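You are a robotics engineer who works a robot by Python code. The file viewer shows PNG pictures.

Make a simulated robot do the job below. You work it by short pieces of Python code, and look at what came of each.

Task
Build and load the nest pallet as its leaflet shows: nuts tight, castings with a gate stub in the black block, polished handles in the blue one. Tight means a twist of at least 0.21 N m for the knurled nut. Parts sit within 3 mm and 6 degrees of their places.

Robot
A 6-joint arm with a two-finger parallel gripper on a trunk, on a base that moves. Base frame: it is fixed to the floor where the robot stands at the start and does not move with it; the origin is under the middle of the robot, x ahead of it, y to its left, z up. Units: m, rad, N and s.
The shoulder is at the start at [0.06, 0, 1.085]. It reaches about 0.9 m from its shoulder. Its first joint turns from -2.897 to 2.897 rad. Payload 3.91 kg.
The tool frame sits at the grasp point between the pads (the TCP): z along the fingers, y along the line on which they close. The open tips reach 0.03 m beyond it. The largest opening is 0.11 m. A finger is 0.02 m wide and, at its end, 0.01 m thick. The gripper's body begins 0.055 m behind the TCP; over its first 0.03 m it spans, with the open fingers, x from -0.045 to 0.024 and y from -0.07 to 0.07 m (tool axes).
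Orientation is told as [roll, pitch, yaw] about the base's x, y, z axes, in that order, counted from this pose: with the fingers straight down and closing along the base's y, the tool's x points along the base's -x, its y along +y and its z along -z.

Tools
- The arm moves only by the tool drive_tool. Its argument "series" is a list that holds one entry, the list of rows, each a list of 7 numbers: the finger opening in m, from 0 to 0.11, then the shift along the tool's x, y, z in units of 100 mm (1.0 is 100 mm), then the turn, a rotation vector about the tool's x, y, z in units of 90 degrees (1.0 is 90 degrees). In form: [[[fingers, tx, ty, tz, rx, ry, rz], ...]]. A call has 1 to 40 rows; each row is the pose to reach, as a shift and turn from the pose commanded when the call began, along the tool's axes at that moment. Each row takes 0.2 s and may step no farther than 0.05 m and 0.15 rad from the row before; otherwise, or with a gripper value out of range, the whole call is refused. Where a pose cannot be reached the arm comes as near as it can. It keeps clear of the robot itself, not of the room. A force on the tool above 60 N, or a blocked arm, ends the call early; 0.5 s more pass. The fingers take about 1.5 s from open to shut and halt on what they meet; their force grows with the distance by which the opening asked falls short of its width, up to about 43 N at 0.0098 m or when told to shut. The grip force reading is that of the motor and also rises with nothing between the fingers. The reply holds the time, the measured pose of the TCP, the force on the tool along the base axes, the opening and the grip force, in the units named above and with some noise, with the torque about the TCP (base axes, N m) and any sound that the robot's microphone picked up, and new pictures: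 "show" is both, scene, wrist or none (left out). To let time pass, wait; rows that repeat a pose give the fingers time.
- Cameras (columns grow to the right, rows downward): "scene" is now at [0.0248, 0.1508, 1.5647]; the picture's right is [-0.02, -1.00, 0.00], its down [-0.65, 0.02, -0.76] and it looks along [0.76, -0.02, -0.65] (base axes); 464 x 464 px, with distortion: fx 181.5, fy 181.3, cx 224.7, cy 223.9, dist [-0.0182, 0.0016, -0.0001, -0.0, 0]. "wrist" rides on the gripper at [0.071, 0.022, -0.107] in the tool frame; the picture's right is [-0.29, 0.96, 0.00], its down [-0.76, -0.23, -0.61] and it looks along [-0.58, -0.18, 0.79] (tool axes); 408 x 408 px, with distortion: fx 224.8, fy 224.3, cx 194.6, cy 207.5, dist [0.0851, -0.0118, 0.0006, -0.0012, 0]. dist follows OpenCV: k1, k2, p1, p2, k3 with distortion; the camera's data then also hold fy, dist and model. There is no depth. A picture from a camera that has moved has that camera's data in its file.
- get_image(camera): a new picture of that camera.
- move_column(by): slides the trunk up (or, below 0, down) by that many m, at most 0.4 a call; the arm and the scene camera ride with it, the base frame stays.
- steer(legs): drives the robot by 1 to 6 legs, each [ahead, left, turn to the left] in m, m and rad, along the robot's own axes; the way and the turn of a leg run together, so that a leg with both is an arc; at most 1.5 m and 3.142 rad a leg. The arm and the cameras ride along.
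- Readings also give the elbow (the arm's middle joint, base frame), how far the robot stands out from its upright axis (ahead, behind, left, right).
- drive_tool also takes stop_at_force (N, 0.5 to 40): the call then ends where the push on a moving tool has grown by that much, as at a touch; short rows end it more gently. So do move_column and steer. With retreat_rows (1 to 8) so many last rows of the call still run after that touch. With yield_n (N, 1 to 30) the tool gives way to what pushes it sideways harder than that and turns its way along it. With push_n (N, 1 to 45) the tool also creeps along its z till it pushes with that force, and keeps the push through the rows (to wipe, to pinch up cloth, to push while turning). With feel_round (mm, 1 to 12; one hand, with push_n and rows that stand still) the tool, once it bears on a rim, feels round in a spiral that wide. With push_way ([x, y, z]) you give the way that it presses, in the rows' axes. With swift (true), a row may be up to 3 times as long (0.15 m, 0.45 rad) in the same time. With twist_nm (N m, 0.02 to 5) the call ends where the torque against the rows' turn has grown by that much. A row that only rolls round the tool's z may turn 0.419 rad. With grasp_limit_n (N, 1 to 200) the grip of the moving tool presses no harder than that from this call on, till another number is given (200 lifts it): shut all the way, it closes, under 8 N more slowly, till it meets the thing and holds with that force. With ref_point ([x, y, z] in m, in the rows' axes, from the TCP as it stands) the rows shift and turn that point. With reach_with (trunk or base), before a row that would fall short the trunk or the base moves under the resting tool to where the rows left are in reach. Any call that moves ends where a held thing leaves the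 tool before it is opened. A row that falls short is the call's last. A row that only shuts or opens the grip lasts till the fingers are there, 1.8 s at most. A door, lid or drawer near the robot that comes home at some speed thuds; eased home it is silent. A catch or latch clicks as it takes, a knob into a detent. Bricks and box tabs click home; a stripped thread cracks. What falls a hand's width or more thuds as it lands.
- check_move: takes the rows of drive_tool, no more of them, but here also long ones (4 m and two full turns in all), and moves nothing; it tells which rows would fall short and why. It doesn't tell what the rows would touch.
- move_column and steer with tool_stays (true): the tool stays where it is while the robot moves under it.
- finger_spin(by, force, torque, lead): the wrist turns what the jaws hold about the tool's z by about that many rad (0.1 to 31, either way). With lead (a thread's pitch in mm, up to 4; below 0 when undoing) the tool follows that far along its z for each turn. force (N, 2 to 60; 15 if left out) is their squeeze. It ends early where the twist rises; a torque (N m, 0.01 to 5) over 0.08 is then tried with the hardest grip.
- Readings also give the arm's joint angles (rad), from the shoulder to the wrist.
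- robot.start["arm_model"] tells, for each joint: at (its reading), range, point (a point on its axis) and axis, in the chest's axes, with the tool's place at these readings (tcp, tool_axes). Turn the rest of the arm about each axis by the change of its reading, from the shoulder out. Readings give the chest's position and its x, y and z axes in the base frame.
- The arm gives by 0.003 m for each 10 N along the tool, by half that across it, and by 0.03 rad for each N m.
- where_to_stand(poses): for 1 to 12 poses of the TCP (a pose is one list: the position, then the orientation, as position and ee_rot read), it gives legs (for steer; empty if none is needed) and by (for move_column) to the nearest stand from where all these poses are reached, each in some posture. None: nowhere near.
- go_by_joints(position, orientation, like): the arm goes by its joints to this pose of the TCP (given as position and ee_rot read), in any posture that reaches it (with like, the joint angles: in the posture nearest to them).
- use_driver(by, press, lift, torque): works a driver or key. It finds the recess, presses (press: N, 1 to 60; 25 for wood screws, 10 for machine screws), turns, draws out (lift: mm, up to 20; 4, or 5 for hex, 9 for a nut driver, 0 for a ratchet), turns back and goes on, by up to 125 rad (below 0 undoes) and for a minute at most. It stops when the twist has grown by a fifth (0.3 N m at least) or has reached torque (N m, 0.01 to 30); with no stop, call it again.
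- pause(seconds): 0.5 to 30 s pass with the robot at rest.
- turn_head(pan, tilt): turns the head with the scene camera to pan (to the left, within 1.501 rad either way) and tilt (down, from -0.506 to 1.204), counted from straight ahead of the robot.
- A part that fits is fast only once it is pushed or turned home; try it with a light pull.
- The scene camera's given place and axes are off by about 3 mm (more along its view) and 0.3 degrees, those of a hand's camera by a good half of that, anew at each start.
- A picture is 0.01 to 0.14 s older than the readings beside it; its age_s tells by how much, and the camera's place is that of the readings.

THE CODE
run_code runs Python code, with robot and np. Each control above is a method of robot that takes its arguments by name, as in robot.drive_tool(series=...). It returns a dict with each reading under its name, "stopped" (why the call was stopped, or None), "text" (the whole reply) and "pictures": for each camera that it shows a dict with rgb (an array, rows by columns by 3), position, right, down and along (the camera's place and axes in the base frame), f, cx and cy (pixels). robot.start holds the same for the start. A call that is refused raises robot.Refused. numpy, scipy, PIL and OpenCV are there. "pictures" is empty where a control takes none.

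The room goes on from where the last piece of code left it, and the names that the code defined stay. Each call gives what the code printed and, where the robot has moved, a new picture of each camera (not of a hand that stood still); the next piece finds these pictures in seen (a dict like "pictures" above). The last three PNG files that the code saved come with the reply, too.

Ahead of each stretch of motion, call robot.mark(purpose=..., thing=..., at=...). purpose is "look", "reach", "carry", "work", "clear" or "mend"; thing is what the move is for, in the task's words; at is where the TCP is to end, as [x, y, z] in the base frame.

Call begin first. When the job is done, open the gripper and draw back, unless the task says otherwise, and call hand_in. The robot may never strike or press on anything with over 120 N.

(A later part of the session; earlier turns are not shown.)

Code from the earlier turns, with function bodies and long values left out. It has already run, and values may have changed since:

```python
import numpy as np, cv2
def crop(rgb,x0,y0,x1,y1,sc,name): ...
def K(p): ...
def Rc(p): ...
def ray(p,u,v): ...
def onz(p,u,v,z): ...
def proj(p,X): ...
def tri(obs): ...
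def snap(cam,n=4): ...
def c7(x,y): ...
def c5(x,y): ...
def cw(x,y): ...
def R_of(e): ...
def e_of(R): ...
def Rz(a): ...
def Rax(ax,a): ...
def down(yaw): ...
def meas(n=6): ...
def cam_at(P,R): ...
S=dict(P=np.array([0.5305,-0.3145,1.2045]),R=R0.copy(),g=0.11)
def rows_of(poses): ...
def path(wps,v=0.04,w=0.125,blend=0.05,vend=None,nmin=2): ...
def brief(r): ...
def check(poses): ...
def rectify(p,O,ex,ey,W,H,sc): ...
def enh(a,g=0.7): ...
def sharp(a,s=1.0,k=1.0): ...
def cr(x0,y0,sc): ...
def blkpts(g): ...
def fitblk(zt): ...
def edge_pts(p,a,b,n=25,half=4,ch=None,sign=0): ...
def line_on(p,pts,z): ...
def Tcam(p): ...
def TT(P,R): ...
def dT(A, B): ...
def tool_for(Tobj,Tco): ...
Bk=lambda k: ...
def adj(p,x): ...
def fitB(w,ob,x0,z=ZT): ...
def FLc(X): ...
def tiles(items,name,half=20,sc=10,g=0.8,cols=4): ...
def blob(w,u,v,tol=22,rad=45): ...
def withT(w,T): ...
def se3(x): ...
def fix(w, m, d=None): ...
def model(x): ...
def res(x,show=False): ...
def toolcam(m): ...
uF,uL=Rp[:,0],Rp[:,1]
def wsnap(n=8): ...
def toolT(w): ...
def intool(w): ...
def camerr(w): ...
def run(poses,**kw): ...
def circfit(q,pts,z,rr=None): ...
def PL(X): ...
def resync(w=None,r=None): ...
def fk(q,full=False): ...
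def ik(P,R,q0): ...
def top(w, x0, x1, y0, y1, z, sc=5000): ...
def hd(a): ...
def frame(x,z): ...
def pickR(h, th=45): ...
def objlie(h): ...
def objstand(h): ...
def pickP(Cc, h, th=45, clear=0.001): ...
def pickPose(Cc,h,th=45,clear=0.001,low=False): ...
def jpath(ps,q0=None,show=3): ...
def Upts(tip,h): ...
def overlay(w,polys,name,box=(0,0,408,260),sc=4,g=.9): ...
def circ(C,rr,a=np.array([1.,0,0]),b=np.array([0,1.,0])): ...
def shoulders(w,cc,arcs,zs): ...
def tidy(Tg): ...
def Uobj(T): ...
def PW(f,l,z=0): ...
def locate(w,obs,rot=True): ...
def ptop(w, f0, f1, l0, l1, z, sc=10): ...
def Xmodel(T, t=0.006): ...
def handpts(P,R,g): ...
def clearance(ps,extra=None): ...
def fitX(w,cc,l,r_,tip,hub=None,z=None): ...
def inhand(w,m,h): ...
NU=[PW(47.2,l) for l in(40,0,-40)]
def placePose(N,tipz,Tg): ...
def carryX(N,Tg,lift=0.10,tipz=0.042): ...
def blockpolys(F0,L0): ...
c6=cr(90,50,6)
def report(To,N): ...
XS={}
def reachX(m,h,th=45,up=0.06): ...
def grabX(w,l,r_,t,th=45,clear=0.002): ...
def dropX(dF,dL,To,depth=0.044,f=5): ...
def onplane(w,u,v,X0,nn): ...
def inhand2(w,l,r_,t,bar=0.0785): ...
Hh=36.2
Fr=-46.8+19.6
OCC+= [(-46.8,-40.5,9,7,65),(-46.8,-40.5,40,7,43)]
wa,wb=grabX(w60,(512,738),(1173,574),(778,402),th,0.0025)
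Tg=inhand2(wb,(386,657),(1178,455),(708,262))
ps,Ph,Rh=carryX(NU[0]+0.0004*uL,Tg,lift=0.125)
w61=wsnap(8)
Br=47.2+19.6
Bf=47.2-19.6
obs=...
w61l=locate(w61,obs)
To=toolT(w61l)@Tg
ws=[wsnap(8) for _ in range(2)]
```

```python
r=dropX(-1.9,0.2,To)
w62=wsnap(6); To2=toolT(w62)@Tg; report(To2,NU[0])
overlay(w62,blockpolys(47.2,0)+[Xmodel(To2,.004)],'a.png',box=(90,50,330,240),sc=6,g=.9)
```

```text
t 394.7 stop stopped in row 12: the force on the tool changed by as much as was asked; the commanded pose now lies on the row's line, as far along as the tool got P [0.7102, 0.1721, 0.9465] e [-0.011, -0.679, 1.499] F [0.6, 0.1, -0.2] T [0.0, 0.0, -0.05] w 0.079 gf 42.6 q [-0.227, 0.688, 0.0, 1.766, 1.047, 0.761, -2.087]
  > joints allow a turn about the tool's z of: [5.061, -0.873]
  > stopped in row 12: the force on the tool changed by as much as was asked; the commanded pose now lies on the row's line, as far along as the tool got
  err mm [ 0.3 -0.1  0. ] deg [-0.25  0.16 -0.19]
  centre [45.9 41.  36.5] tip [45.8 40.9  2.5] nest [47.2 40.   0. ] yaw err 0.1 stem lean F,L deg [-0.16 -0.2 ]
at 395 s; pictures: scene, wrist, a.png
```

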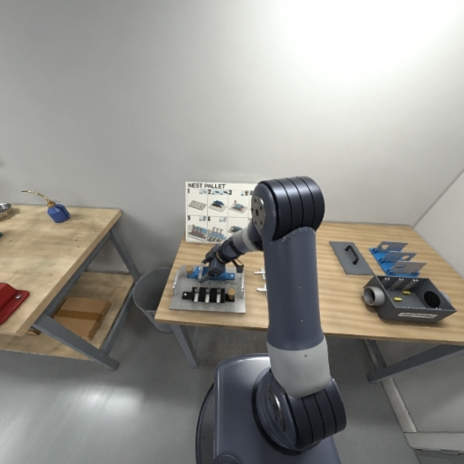

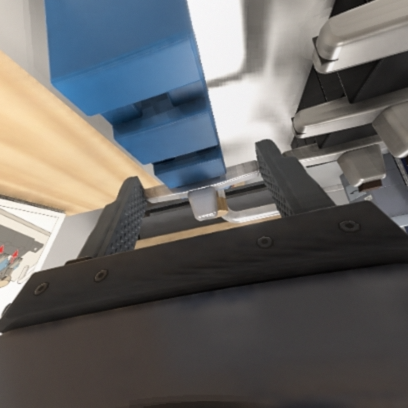

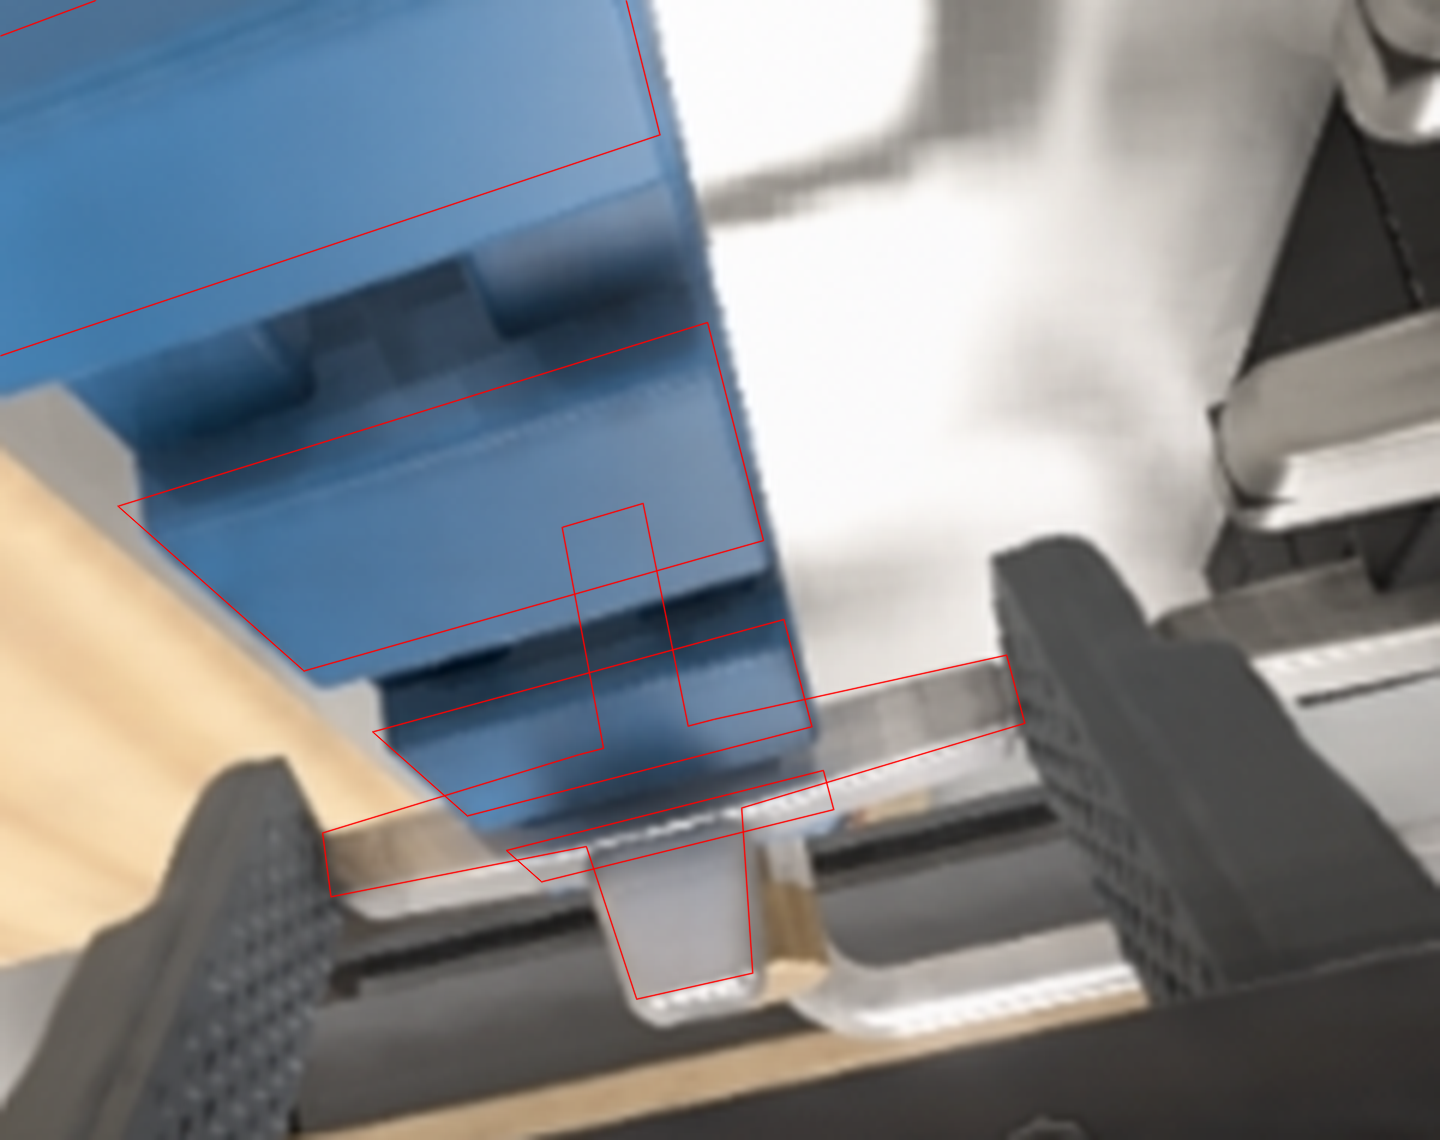

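```python
robot.mark(purpose='clear',thing='first polished handle',at=[float(v) for v in S['P']+[0,0,0.07]])
r=run([(S['P'],S['R'],0.0835)])
OCC+= [(47.2,40,9,7,62),(47.2,40,40,7,43)]
def reachX2(m,h,th=45,up=0.07):
    Pg,Rg=pickPose(m,h,th,0.002)
    ps=path([(S['P']+[0,0,up],S['R'],0.0835),(Pg+[0,0.01,0.11],Rg,0.096),(Pg+[0,0,0.035],Rg,0.096)],blend=[0.03,0.035],v=0.045,w=0.135)
    print(len(ps),clearance(ps),[round(p[2],4) for p in ps]); jpath(ps,show=5); return ps,Pg,Rg
m,h=XS['c4']; th=51
ps,Pg,Rg=reachX2(m,h,th,up=0.075)
w63=wsnap(6); crop(w63['rgb'],90,50,330,240,6,'b.png')
```

```text
t 395.5 stop None P [0.7107, 0.1721, 0.9462] e [-0.009, -0.686, 1.498] F [0.0, -0.5, 0.1] T [-0.02, 0.0, 0.01] w 0.0833 gf 0.1 q [-0.223, 0.691, 0.0, 1.765, 1.058, 0.766, -2.1]
  > mean force: [0.28, -0.02, 0.34]
  > joints allow a turn about the tool's z of: [5.061, -0.873]
  err mm [ 0.8 -0.1 -0.3] deg [ 0.16  0.22 -0.18]
21 [2, 33, 48, 46, 47, 49, 47, 44, 29, 24, 25, 28, 42, 52, 48, 46, 45, 44, 32, 35, 36] [np.float64(0.0835), np.float64(0.0835), np.float64(0.0841), np.float64(0.0849), np.float64(0.0856), np.float64(0.0864), np.float64(0.0872), np.float64(0.0879), np.float64(0.0887), np.float64(0.0894), np.float64(0.0902), np.float64(0.091), np.float64(0.0917), np.float64(0.0925), np.float64(0.0932), np.float64(0.094), np.float64(0.0948), np.float64(0.0955), np.float64(0.096), np.float64(0.096), np.float64(0.096)]
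0 [0.71  0.172 0.964] [-0.22  0.65  1.76  1.01  0.79 -2.04] True wrist [0.7  0.04 1.12]
5 [0.698 0.118 1.02 ] [-0.19  0.49  1.67  0.51  1.02 -1.22] True wrist [0.71 0.03 1.21]
10 [0.682 0.046 1.019] [-0.13  0.57  1.54  0.21  1.35 -0.62] True wrist [0.75 0.01 1.21]
15 [ 0.666 -0.026  1.017] [-0.02  0.72  1.4   0.06  1.71 -0.19] True wrist [ 0.8  -0.04  1.17]
20 [ 0.658 -0.073  0.941] [0.08 0.96 1.35 0.   1.73 0.  ] True wrist [ 0.82 -0.09  1.07]
at 396 s; pictures: scene, wrist, b.png
```

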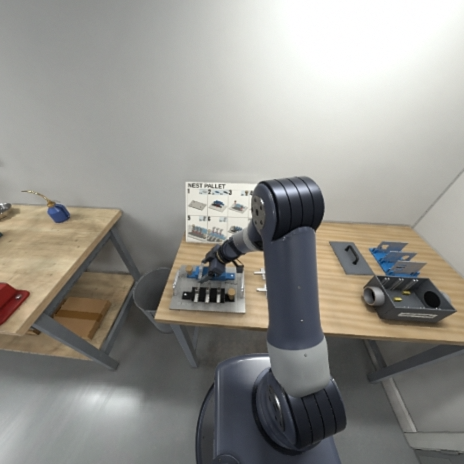

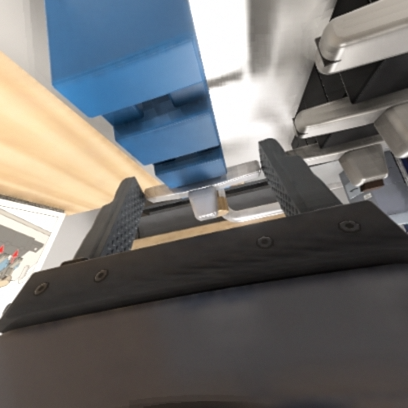

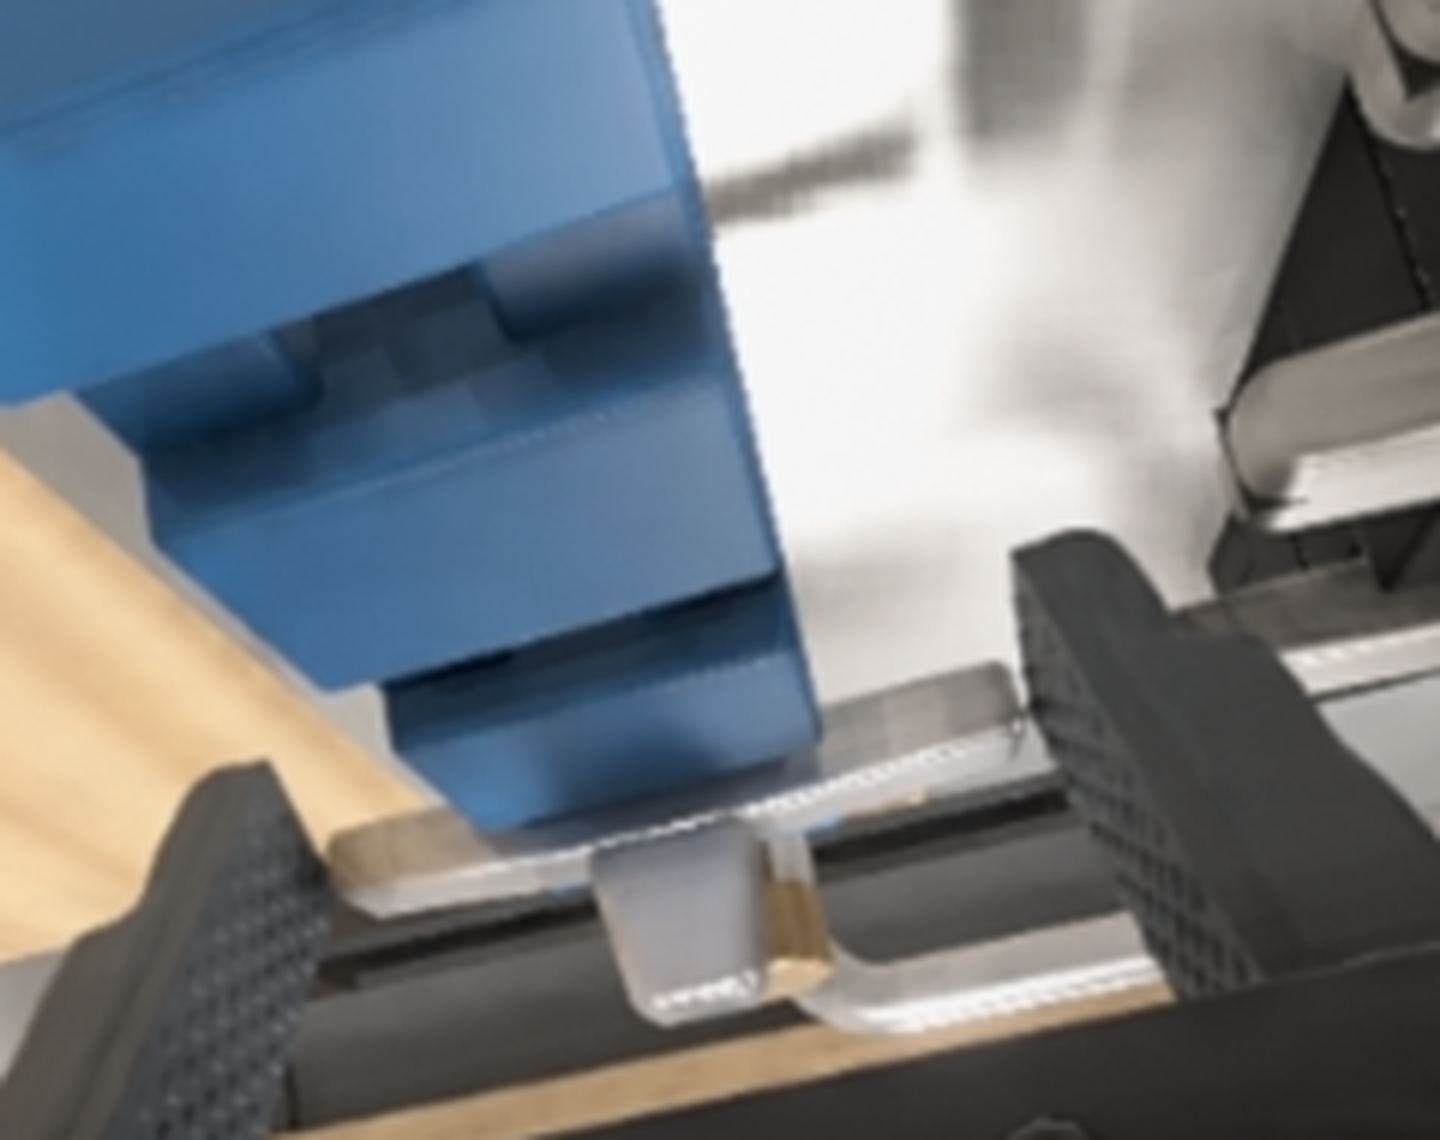

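```python
ps=[(P,R,0.0835 if i<2 else 0.096) for i,(P,R,g) in enumerate(ps)]
robot.mark(purpose='reach',thing='second polished handle',at=[float(v) for v in Pg])
r=run(ps); w64=wsnap(8); camerr(w64)
overlay(w64,[Xmodel(TT(m,objlie(h)),.004)],'a.png',box=(90,100,310,250),sc=7)
```

```text
t 400.2 stop None P [0.6586, -0.0731, 0.9422] e [-0.003, 0.892, -0.088] F [0.1, 0.0, -0.2] T [-0.02, 0.02, 0.0] w 0.096 gf 0.1 q [0.082, 0.96, 0.0, 1.349, 0.002, 1.726, 0.003]
  > joints allow a turn about the tool's z of: [2.967, -2.967]
  err mm [0.4 0.1 0.9] deg [-0.1   0.12  0.08]
  cam-derived tool vs cmd (array([ 1.24, -1.03,  0.35]), array([-0.09,  0.14, -0.1 ]))
at 400 s; pictures: scene, wrist, a.png
```

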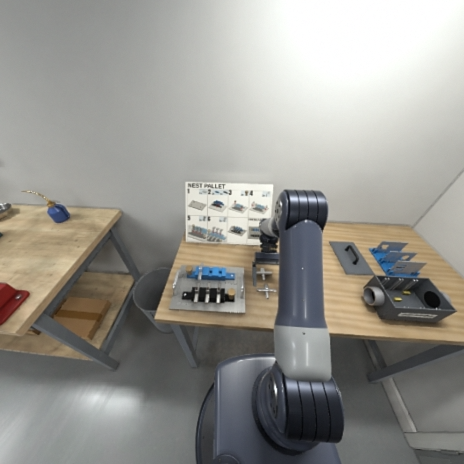

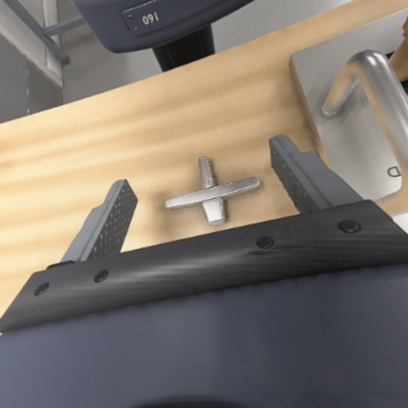

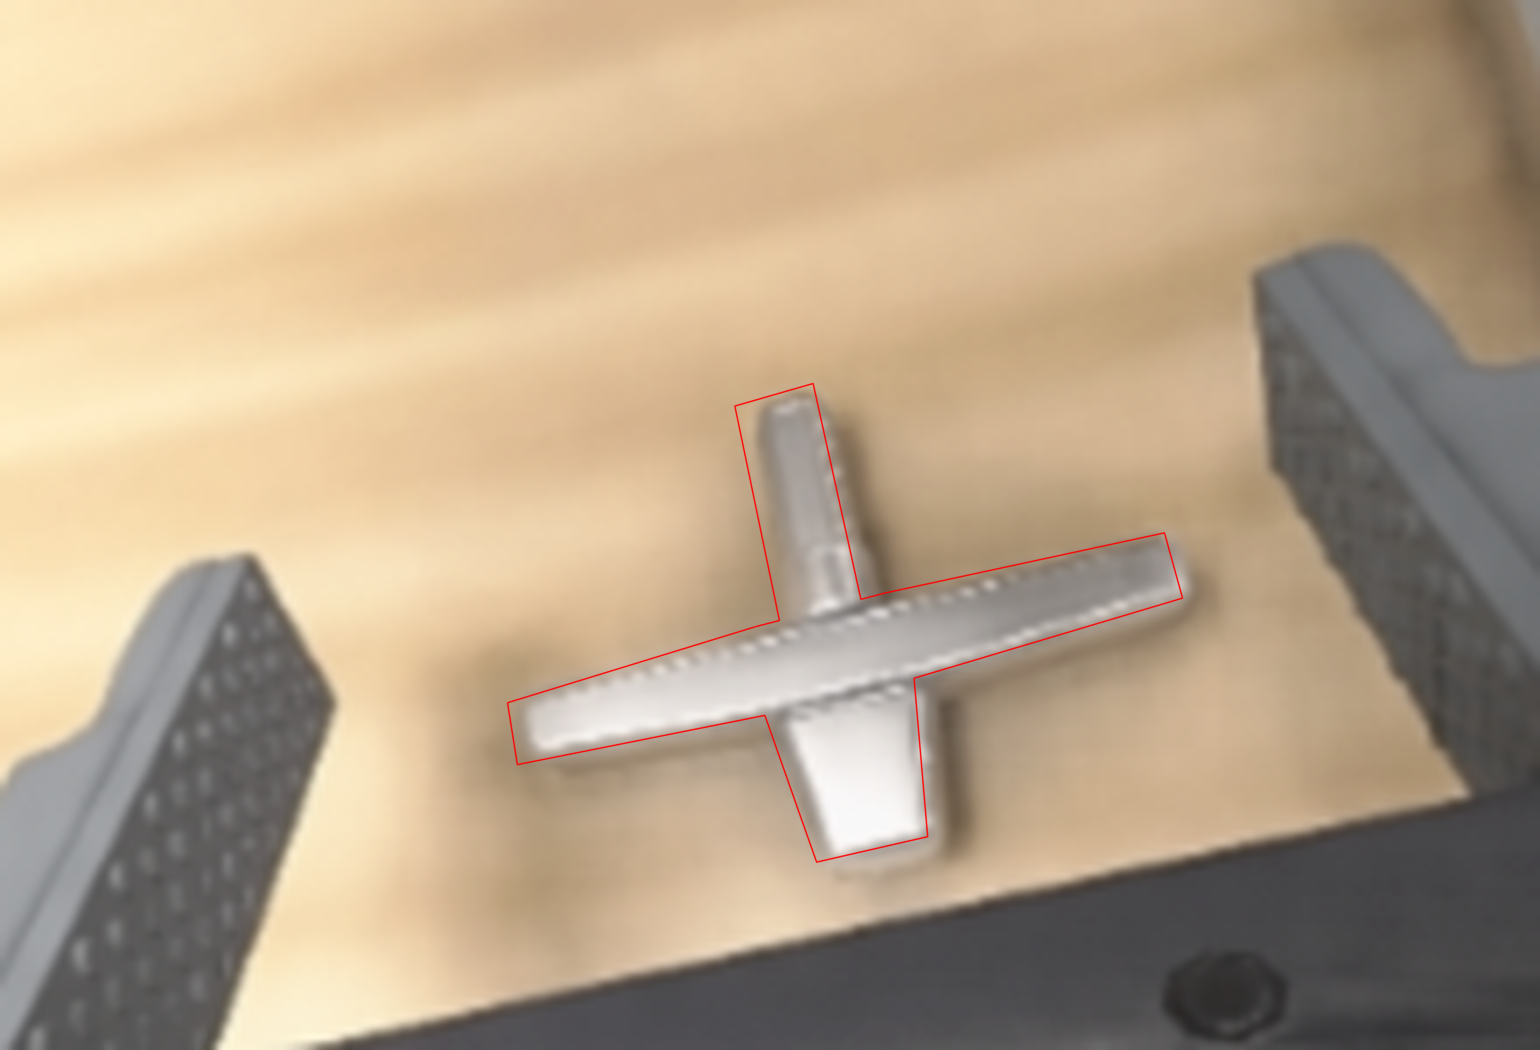

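```python
X=handpts(Pg,Rg,.09); Lx=np.array([PL(x) for x in X]); print('max L of hand',Lx[:,1].max(), Lx[Lx[:,1].argmax()])
assert Lx[:,1].max()<-140
wa,wb=grabX(w64,(523,732),(1183,569),(790,396),th,0.0025)
```

```text
max L of hand -160.0 [  41.7 -160.    67.6]
  cross [ 0.6418 -0.0706  0.8851] heading 174.61 bar 0.0795 tip along/side 0.0347 -0.0004
t 401.3 stop None P [0.6575, -0.072, 0.9072] e [-0.004, 0.89, -0.099] F [-0.5, -0.6, -0.1] T [-0.01, -0.03, -0.01] w 0.0904 gf 0.1 q [0.082, 1.025, 0.0, 1.347, 0.009, 1.658, 0.009]
  > joints allow a turn about the tool's z of: [2.967, -2.967]
  err mm [-0.7 -0.3  0.4] deg [-0.14  0.01 -0.11]
  cam-derived tool vs cmd (array([-0.16, -0.83,  1.91]), array([-0.27, -0.14, -0.11]))
corner z 0.8817967723363868 0.882203683783863
t 402.6 stop None P [0.6581, -0.0723, 0.9069] e [-0.003, 0.89, -0.1] F [0.8, -0.2, -0.1] T [0.0, 0.0, -0.02] w 0.079 gf 42.7 q [0.082, 1.028, 0.0, 1.344, 0.009, 1.66, 0.01]
  > mean force: [-0.07, 0.07, -0.03]
  > joints allow a turn about the tool's z of: [2.967, -2.967]
  err mm [-0.1 -0.6  0.1] deg [-0.11  0.   -0.21]
  cam-derived tool vs cmd (array([-0.27, -1.71,  0.11]), array([-0.19,  0.04, -0.19]))
at 403 s; pictures: scene, wrist, a.png
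```

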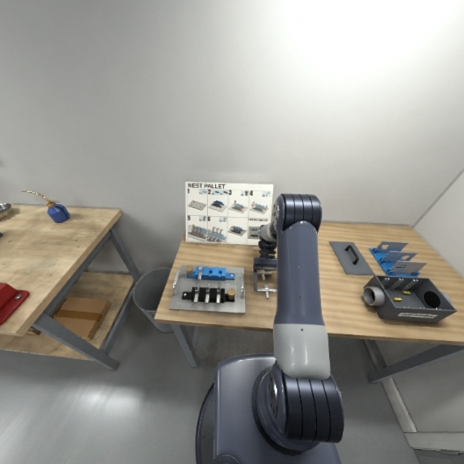

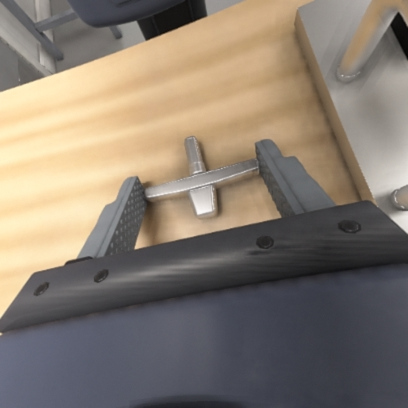

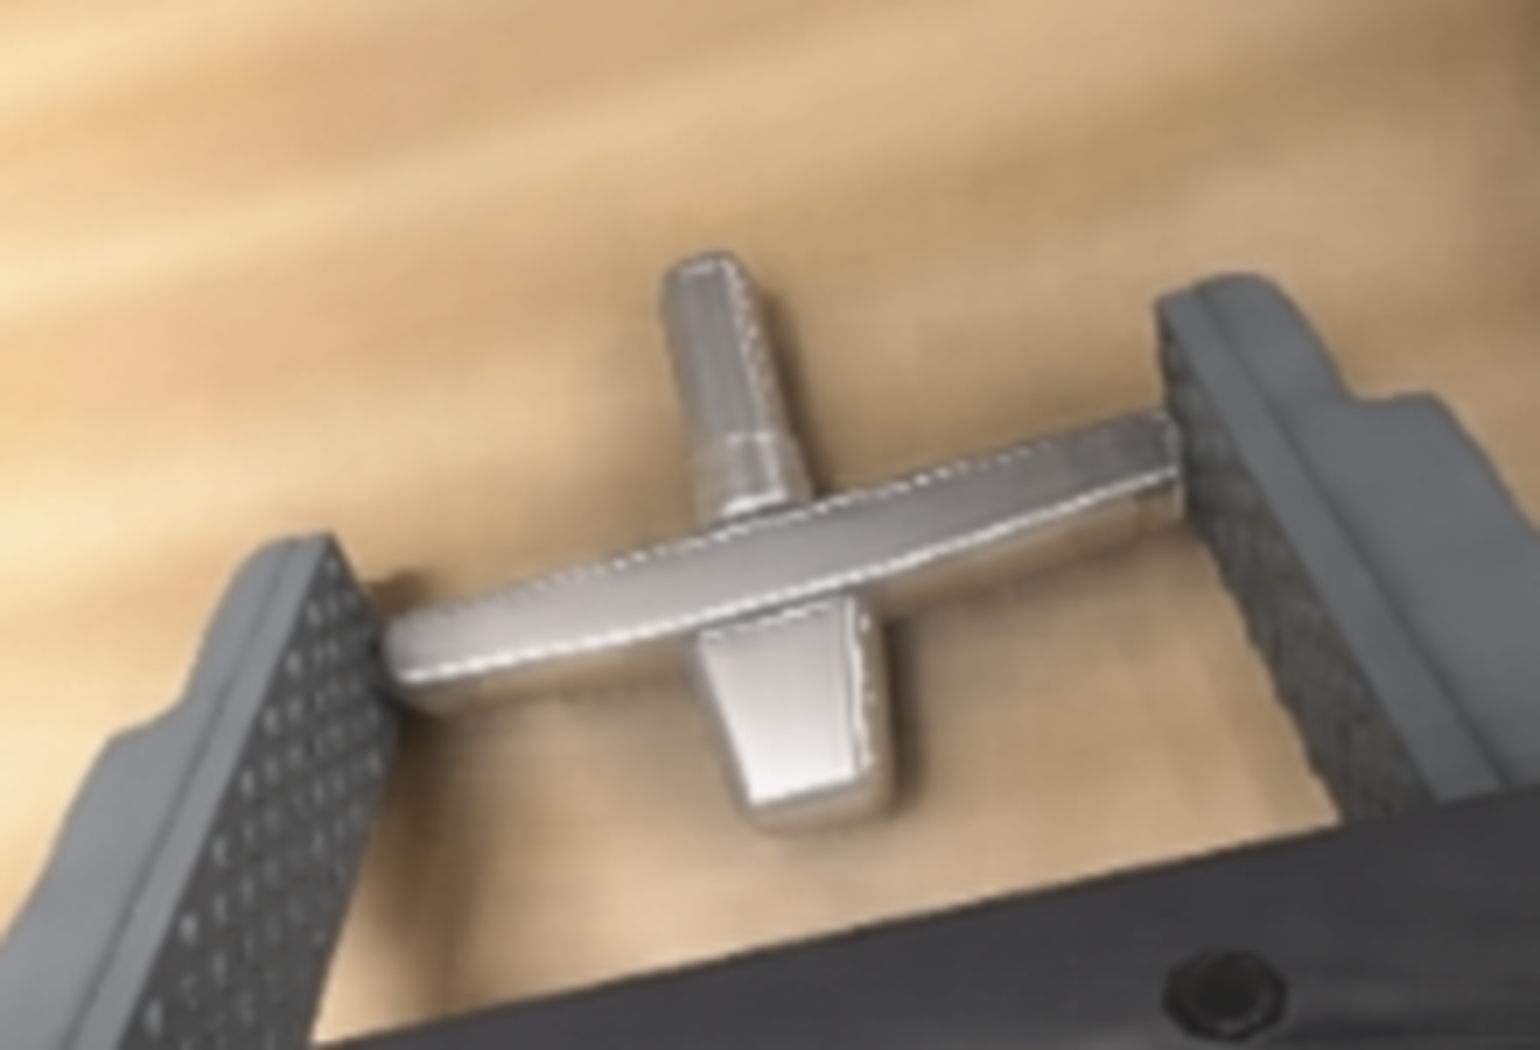

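```python
Tg=inhand2(wb,(386,653),(1176,444),(703,255))
ps,Ph,Rh=carryX(NU[1]+0.0004*uL-0.0008*uF,Tg,lift=0.125)
```

```text
cross [ 0.6395 -0.0713  0.8851] heading 174.28 bar 0.079 tip along/side 0.0341 0.0001
  depth change by bar length mm 0.9
  cross [ 0.6397 -0.0712  0.8857] heading 174.28 bar 0.0787 tip along/side 0.034 0.0001
[[ 0.7774  0.0011  0.6289 -0.005 ]
 [-0.0033  1.      0.0025  0.0005]
 [-0.629  -0.0041  0.7774  0.0276]
 [ 0.      0.      0.      1.    ]]
21 [17, 46, 57, 73, 71, 67, 63, 57, 46, 37, 31, 28, 31, 40, 46, 43, 43, 43, 41, 18, 5]
0 [ 0.658 -0.072  0.922] [0.08 1.   1.34 0.01 1.69 0.01] True wrist [ 0.82 -0.09  1.05]
4 [ 0.663 -0.051  1.032] [ 0.04  0.73  1.36  0.03  1.81 -0.13] True wrist [ 0.8  -0.06  1.18]
8 [ 0.676 -0.001  1.03 ] [-0.05  0.6   1.48  0.13  1.52 -0.48] True wrist [ 0.77 -0.02  1.21]
12 [0.688 0.049 1.029] [-0.09  0.5   1.61  0.31  1.23 -0.92] True wrist [ 0.73 -0.01  1.22]
16 [0.701 0.099 1.027] [-0.11  0.47  1.71  0.62  1.   -1.51] True wrist [ 0.7  -0.    1.21]
20 [0.708 0.132 0.986] [-0.12  0.58  1.78  0.93  0.87 -2.02] True wrist [0.7  0.   1.15]
at 403 s; pictures: none, as the robot has not moved
```

```python
robot.mark(purpose='carry',thing='second polished handle',at=[float(v) for v in Ph-[0,0,0.039]])
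r=run(ps); w65=wsnap(8); camerr(w65); To=toolT(w65)@Tg; report(To,NU[1])
overlay(w65,blockpolys(-46.8,-.5)+blockpolys(47.2,0)+[Xmodel(To,.004)],'a.png',box=(90,50,330,240),sc=6,g=.9)
crop(w65['rgb'],90,50,330,240,6,'b.png')
```

```text
t 407.2 stop None P [0.7078, 0.1308, 0.9856] e [-0.005, -0.681, 1.486] F [0.4, 1.0, -0.9] T [0.0, -0.02, -0.04] w 0.079 gf 43.4 q [-0.124, 0.581, 0.0, 1.782, 0.939, 0.867, -2.03]
  > joints allow a turn about the tool's z of: [4.887, -0.873]
  err mm [-0.1 -1.6 -0.6] deg [ 0.04 -0.08 -0.27]
  cam-derived tool vs cmd (array([ 0.26, -1.38, -0.46]), array([ 0.11, -0.06, -0.34]))
  centre [46.9 -0.9 75.6] tip [46.9 -0.8 41.6] nest [47.2  0.   0. ] yaw err -0.34 stem lean F,L deg [0.05 0.12]
at 407 s; pictures: scene, wrist, a.png, b.png
```

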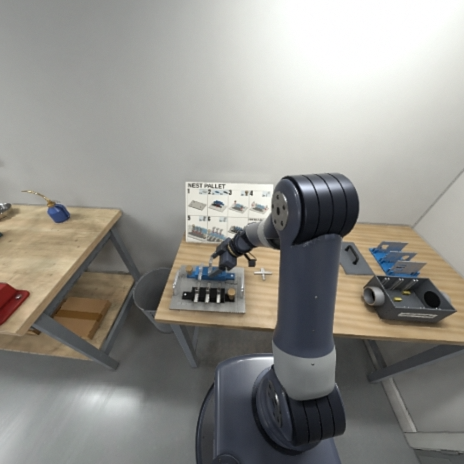

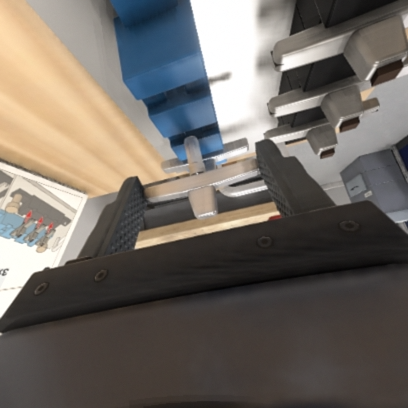

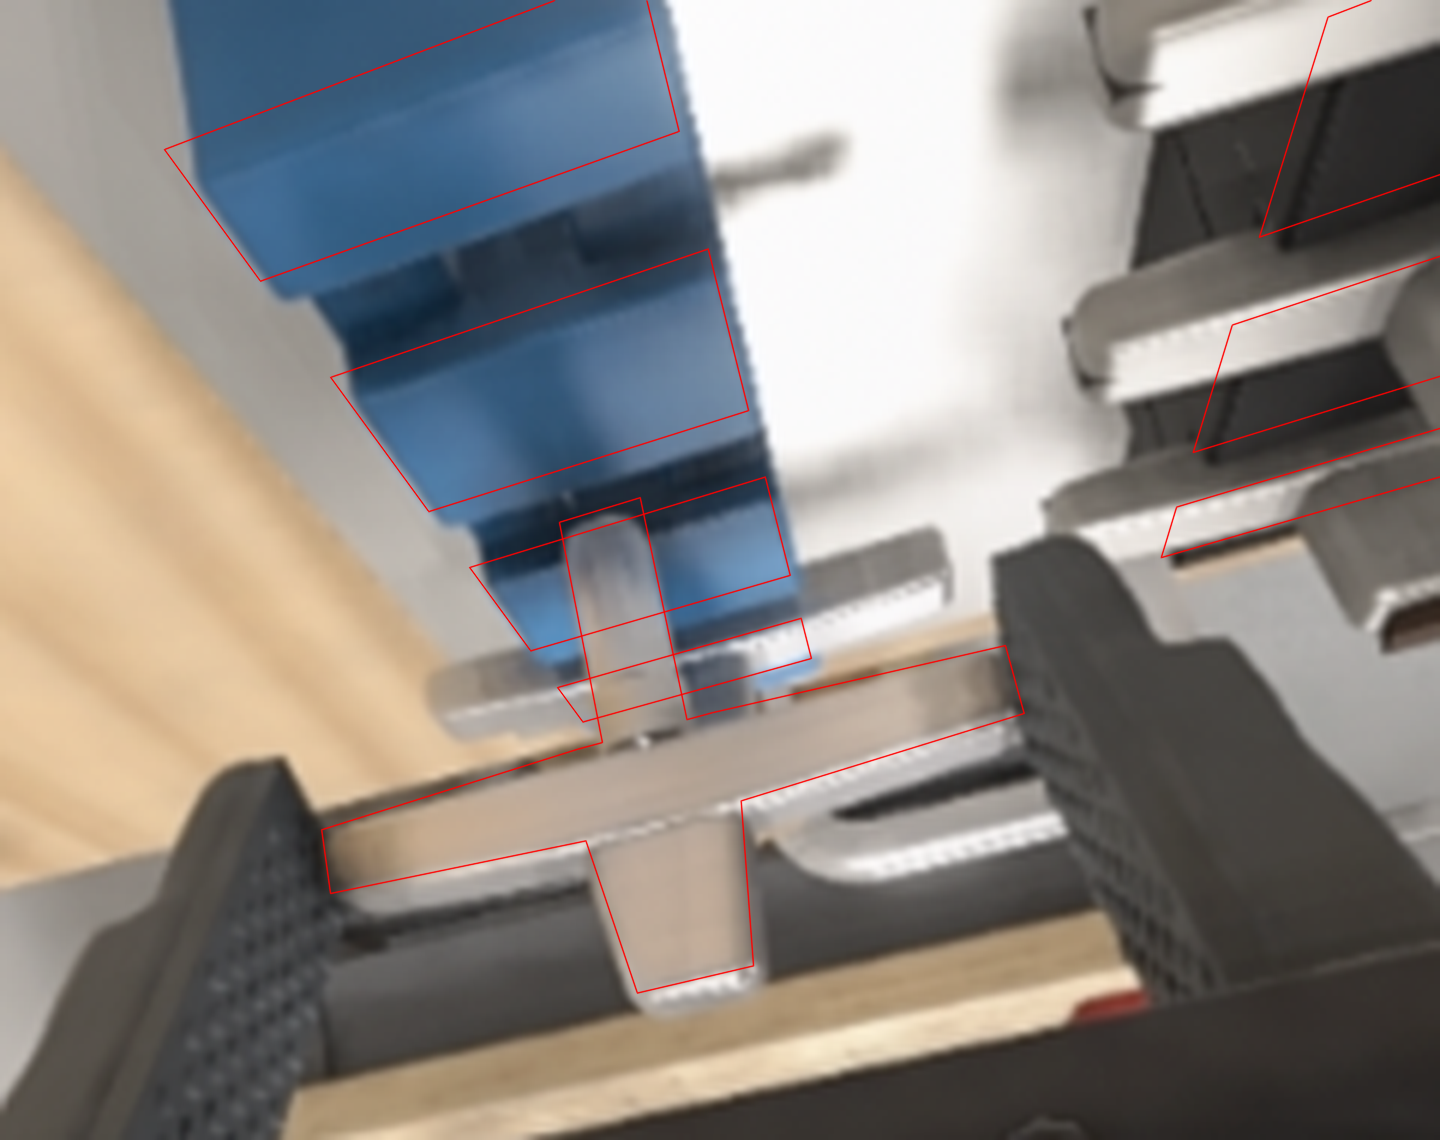

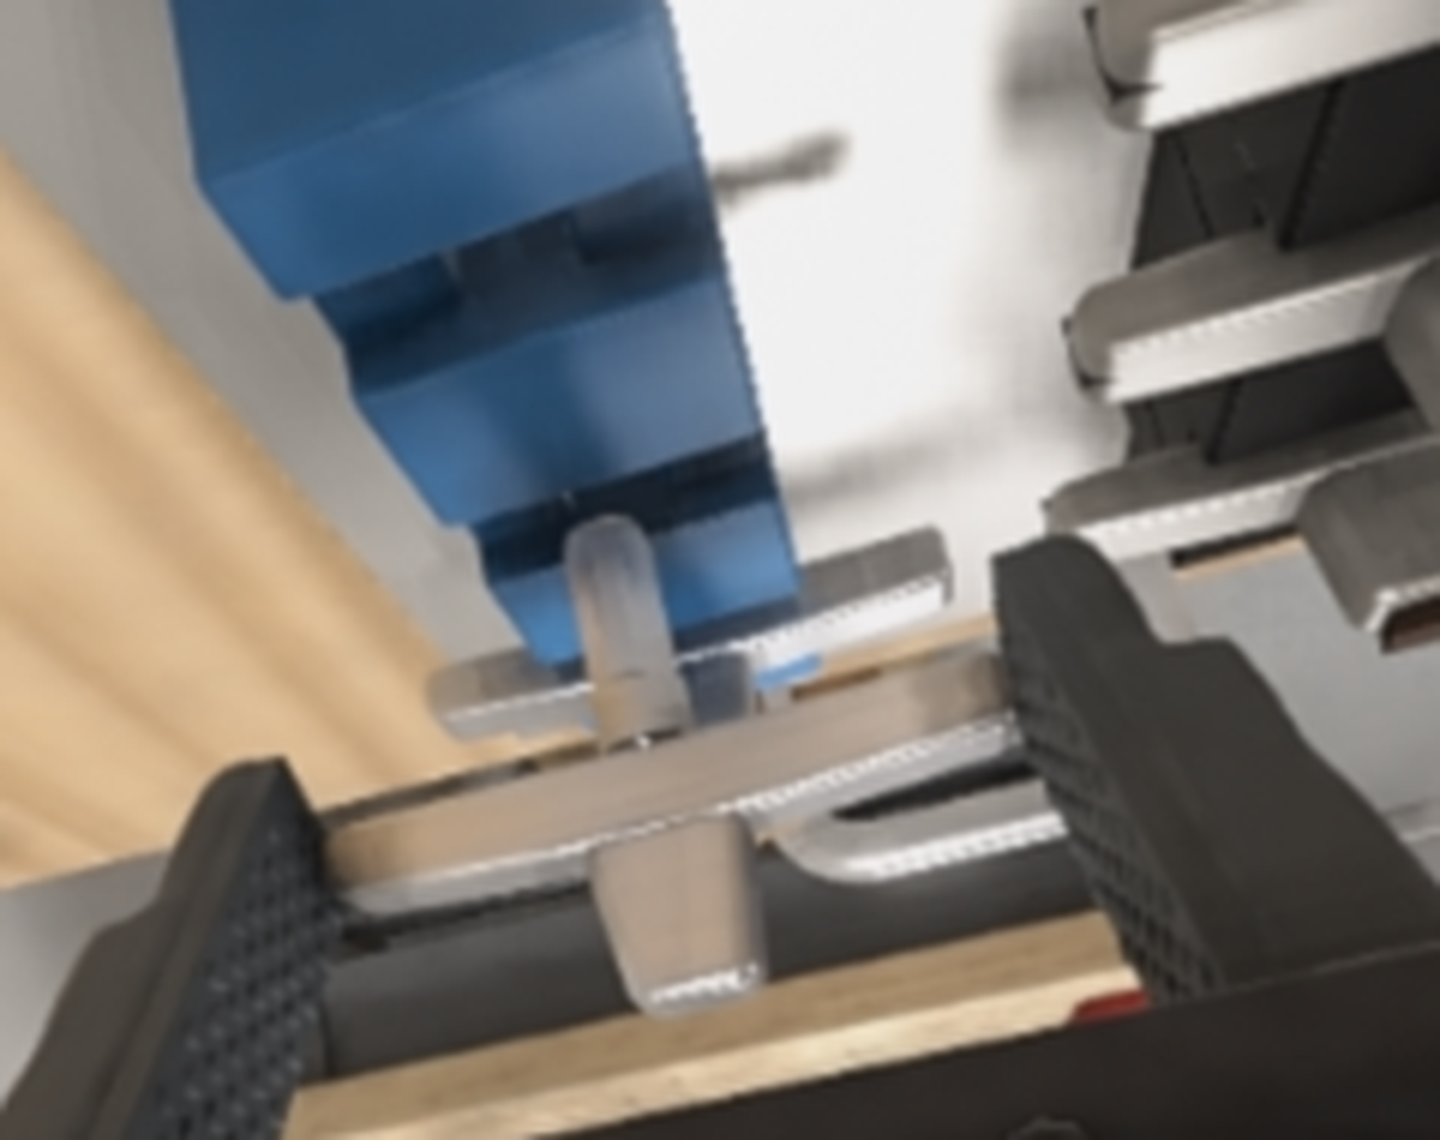

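```python
obs=[(PW(Br,-62,Hh),c6(202,188)),(PW(Br,-47.5,Hh),c6(282,300)),(PW(Br,-33,Hh),c6(358,405)),(PW(Br,-7.5,Hh),c6(445,527)),(PW(Br,7,Hh),c6(490,586)),
(PW(Bf,-47.5,Hh),c6(700,160)),(PW(Bf,-33,Hh),c6(724,272)),(PW(Bf,-7.5,Hh),c6(765,430)),(PW(Bf,7,Hh),c6(783,495)),(PW(Bf,62,Hh),c6(822,668)),(PW(Fr,-8,Hh),c6(1283,250)),(PW(Fr,32,Hh),c6(1210,463)),(PW(Fr,61.5,Hh),c6(1174,568))]
w65l=locate(w65,obs); To=toolT(w65l)@Tg; report(To,NU[1])
print(proj(w65l,(To@[0,0,.034,1])[:3]), c6(603,517))
```

```text
locate: shift mm [ 1.3 -1.9 -2.5] deg [ 0.09  0.1  -0.16] res px [-0.8 -0.7  0.7  0.9 -0.4 -0.6  0.5  0.2 -0.2 -0.3  0.2 -0.5  0.8  0.4  0.1 -0.4 -0.2 -0.1  0.4  0.3 -0.7  0.6 -0.2  0.2  0.2  0.1]
  centre [48.5 -2.8 73.3] tip [48.5 -2.7 39.3] nest [47.2  0.   0. ] yaw err -0.51 stem lean F,L deg [-0.05  0.2 ]
[[190.8205 137.3991]] (190.08333333333331, 135.75)
at 407 s; pictures: none, as the robot has not moved
```

```python
r=dropX(-1.0,0.7,To)
w66=wsnap(6); To2=toolT(w66)@Tg; report(To2,NU[1])
overlay(w66,blockpolys(47.2,0)+[Xmodel(To2,.004)],'a.png',box=(90,50,330,240),sc=6,g=.9)
```

```text
t 410.2 stop stopped in row 12: the force on the tool changed by as much as was asked; the commanded pose now lies on the row's line, as far along as the tool got P [0.7076, 0.1342, 0.9473] e [-0.001, -0.68, 1.493] F [0.0, -0.6, -0.8] T [-0.03, 0.0, -0.02] w 0.079 gf 43.1 q [-0.129, 0.672, 0.0, 1.796, 1.011, 0.812, -2.143]
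  > joints allow a turn about the tool's z of: [5.061, -0.873]
  > stopped in row 12: the force on the tool changed by as much as was asked; the commanded pose now lies on the row's line, as far along as the tool got
  err mm [0.5 1.  0. ] deg [ 0.13  0.12 -0.08]
  centre [45.   1.2 37. ] tip [44.9  1.2  3. ] nest [47.2  0.   0. ] yaw err 0.2 stem lean F,L deg [-0.07 -0.02]
at 410 s; pictures: scene, wrist, a.png
```

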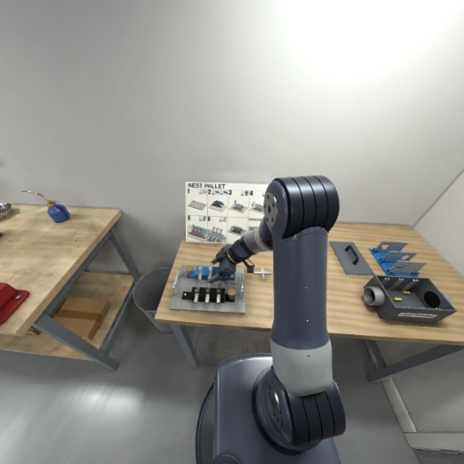

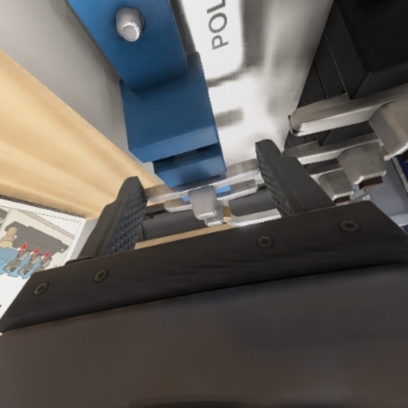

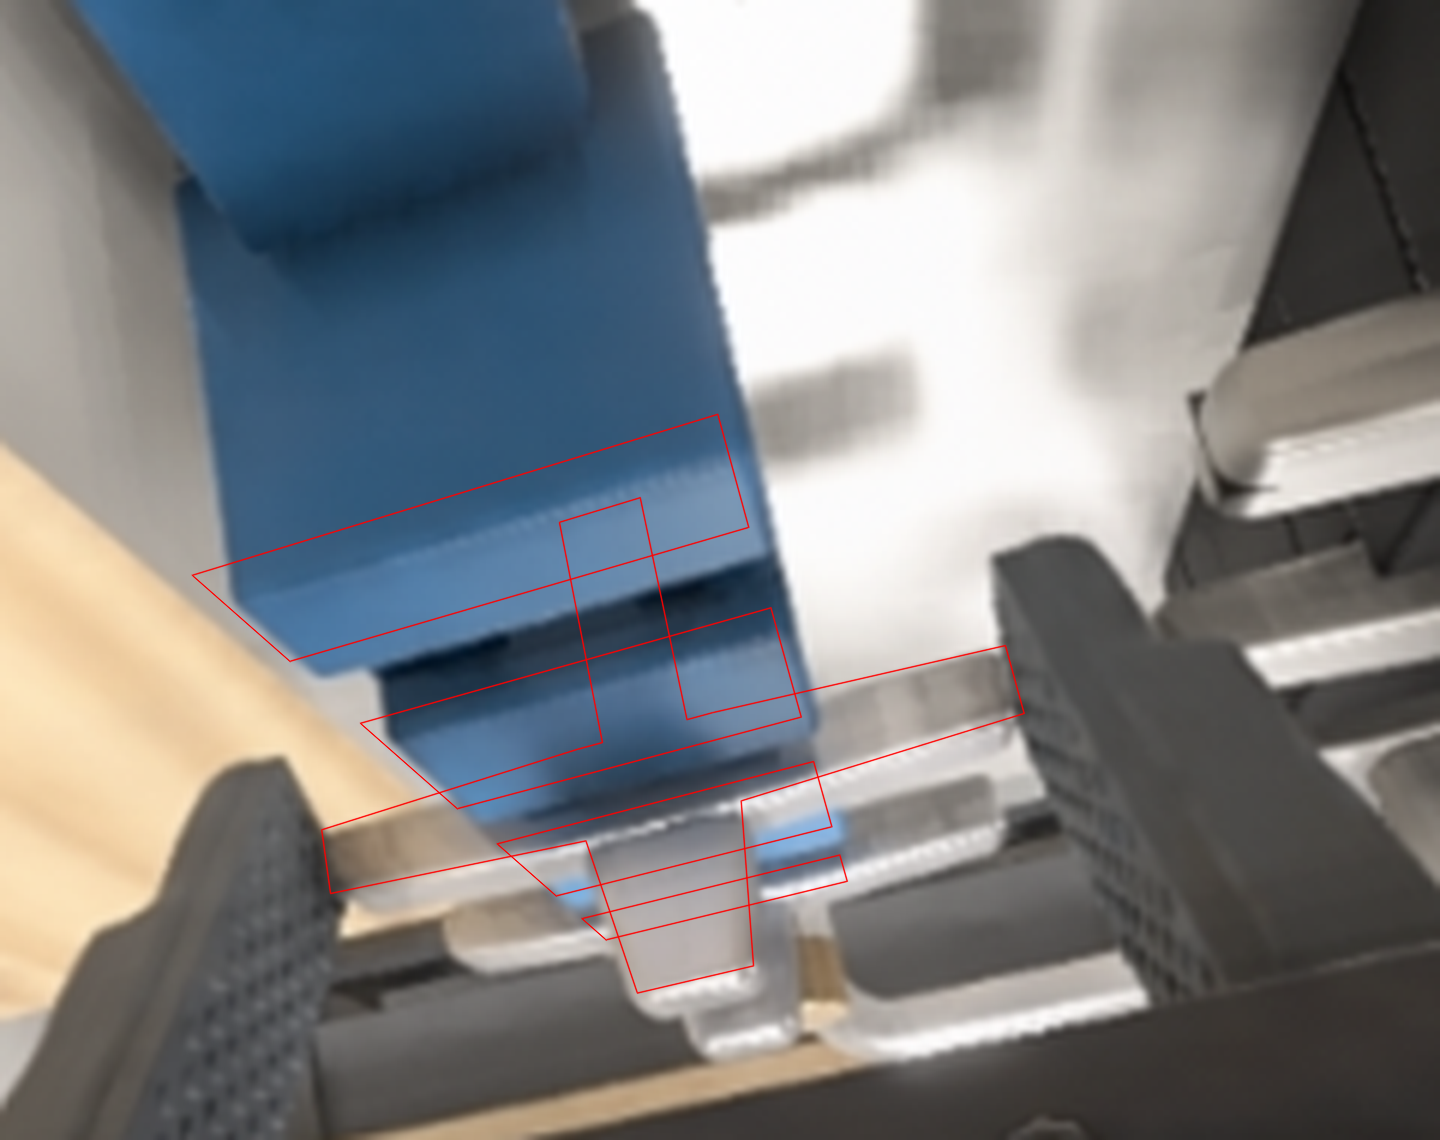

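```python
robot.mark(purpose='clear',thing='second polished handle',at=[float(v) for v in S['P']+[0,0,0.07]])
r=run([(S['P'],S['R'],0.0835)])
OCC+= [(47.2,0,9,7,62),(47.2,0,40,7,43)]
m,h=XS['c5']; th=47
ps,Pg,Rg=reachX2(m,h,th,up=0.075)
ps=[(P,R,0.0835 if i<2 else 0.096) for i,(P,R,g) in enumerate(ps)]
jpath(ps,show=1); print(check(ps))
for P,R in ((Pg,Rg),(Pg+[0,0,.035],Rg),(Pg+[0,0,.08],Rg)):
    X=handpts(P,R,.096); print('max x',X[:,0].max(),'max L',max(PL(x)[1] for x in X))
```

```text
t 410.9 stop None P [0.7078, 0.1342, 0.947] e [-0.002, -0.678, 1.492] F [-0.4, -0.2, 0.2] T [-0.01, -0.02, 0.01] w 0.0829 gf 0.1 q [-0.129, 0.672, 0.0, 1.794, 1.011, 0.812, -2.142]
  > mean force: [0.4, -0.33, -0.09]
  > joints allow a turn about the tool's z of: [5.061, -0.873]
  err mm [ 0.7  1.  -0.3] deg [ 0.02  0.09 -0.17]
20 [1, 34, 51, 53, 56, 59, 58, 52, 50, 50, 56, 57, 52, 49, 48, 48, 49, 35, 31, 32] [np.float64(0.0835), np.float64(0.0835), np.float64(0.0842), np.float64(0.085), np.float64(0.0858), np.float64(0.0866), np.float64(0.0874), np.float64(0.0882), np.float64(0.089), np.float64(0.0898), np.float64(0.0906), np.float64(0.0914), np.float64(0.0922), np.float64(0.0931), np.float64(0.0939), np.float64(0.0947), np.float64(0.0955), np.float64(0.096), np.float64(0.096), np.float64(0.096)]
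0 [0.707 0.133 0.965] [-0.13  0.63  1.78  0.97  0.84 -2.09] True wrist [0.7  0.01 1.12]
5 [0.715 0.086 1.021] [-0.12  0.52  1.63  0.47  1.06 -1.25] True wrist [0.73 0.01 1.21]
10 [0.725 0.023 1.02 ] [-0.09  0.66  1.38  0.16  1.42 -0.61] True wrist [ 0.79 -0.    1.21]
15 [ 0.735 -0.039  1.018] [-0.01  0.88  1.1   0.01  1.85 -0.16] True wrist [ 0.87 -0.04  1.18]
19 [ 0.739 -0.07   0.942] [ 0.05  1.09  1.03 -0.03  1.85 -0.03] True wrist [ 0.89 -0.07  1.08]
0 [0.707 0.133 0.965] [-0.13  0.63  1.78  0.97  0.84 -2.09] True wrist [0.7  0.01 1.12]
1 [0.707 0.133 0.999] [-0.13  0.55  1.77  0.9   0.9  -1.98] True wrist [0.7  0.01 1.16]
2 [0.709 0.123 1.022] [-0.12  0.5   1.73  0.77  0.95 -1.77] True wrist [0.7  0.   1.19]
3 [0.711 0.111 1.022] [-0.12  0.5   1.7   0.67  0.97 -1.58] True wrist [0.71 0.01 1.2 ]
4 [0.713 0.098 1.021] [-0.12  0.5   1.66  0.56  1.01 -1.41] True wrist [0.72 0.01 1.2 ]
5 [0.715 0.086 1.021] [-0.12  0.52  1.63  0.47  1.06 -1.25] True wrist [0.73 0.01 1.21]
6 [0.717 0.073 1.021] [-0.11  0.53  1.58  0.39  1.12 -1.1 ] True wrist [0.74 0.01 1.21]
7 [0.719 0.061 1.02 ] [-0.11  0.56  1.54  0.32  1.19 -0.96] True wrist [0.75 0.   1.22]
8 [0.721 0.048 1.02 ] [-0.1   0.59  1.49  0.25  1.26 -0.84] True wrist [0.76 0.   1.22]
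9 [0.723 0.036 1.02 ] [-0.1   0.62  1.44  0.2   1.34 -0.72] True wrist [0.78 0.   1.21]
10 [0.725 0.023 1.02 ] [-0.09  0.66  1.38  0.16  1.42 -0.61] True wrist [ 0.79 -0.    1.21]
11 [0.727 0.011 1.019] [-0.07  0.7   1.33  0.12  1.51 -0.51] True wrist [ 0.81 -0.01  1.21]
12 [ 0.729 -0.002  1.019] [-0.06  0.74  1.27  0.08  1.59 -0.42] True wrist [ 0.82 -0.01  1.2 ]
13 [ 0.731 -0.014  1.019] [-0.04  0.79  1.22  0.06  1.68 -0.33] True wrist [ 0.84 -0.02  1.19]
14 [ 0.733 -0.027  1.018] [-0.03  0.83  1.16  0.03  1.76 -0.24] True wrist [ 0.85 -0.03  1.19]
15 [ 0.735 -0.039  1.018] [-0.01  0.88  1.1   0.01  1.85 -0.16] True wrist [ 0.87 -0.04  1.18]
16 [ 0.737 -0.052  1.017] [ 0.02  0.93  1.04 -0.01  1.93 -0.07] True wrist [ 0.88 -0.05  1.16]
17 [ 0.739 -0.064  0.985] [ 0.04  1.01  1.02 -0.02  1.93 -0.02] True wrist [ 0.89 -0.07  1.13]
18 [ 0.739 -0.068  0.957] [ 0.04  1.06  1.03 -0.02  1.88 -0.03] True wrist [ 0.89 -0.07  1.1 ]
19 [ 0.739 -0.07   0.942] [ 0.05  1.09  1.03 -0.03  1.85 -0.03] True wrist [ 0.89 -0.07  1.08]
every row is in reach
None
max x 0.8651816618546274 max L -141.8
max x 0.8651816618546274 max L -141.8
max x 0.8651816618546274 max L -141.8
at 411 s; pictures: scene, wrist
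```

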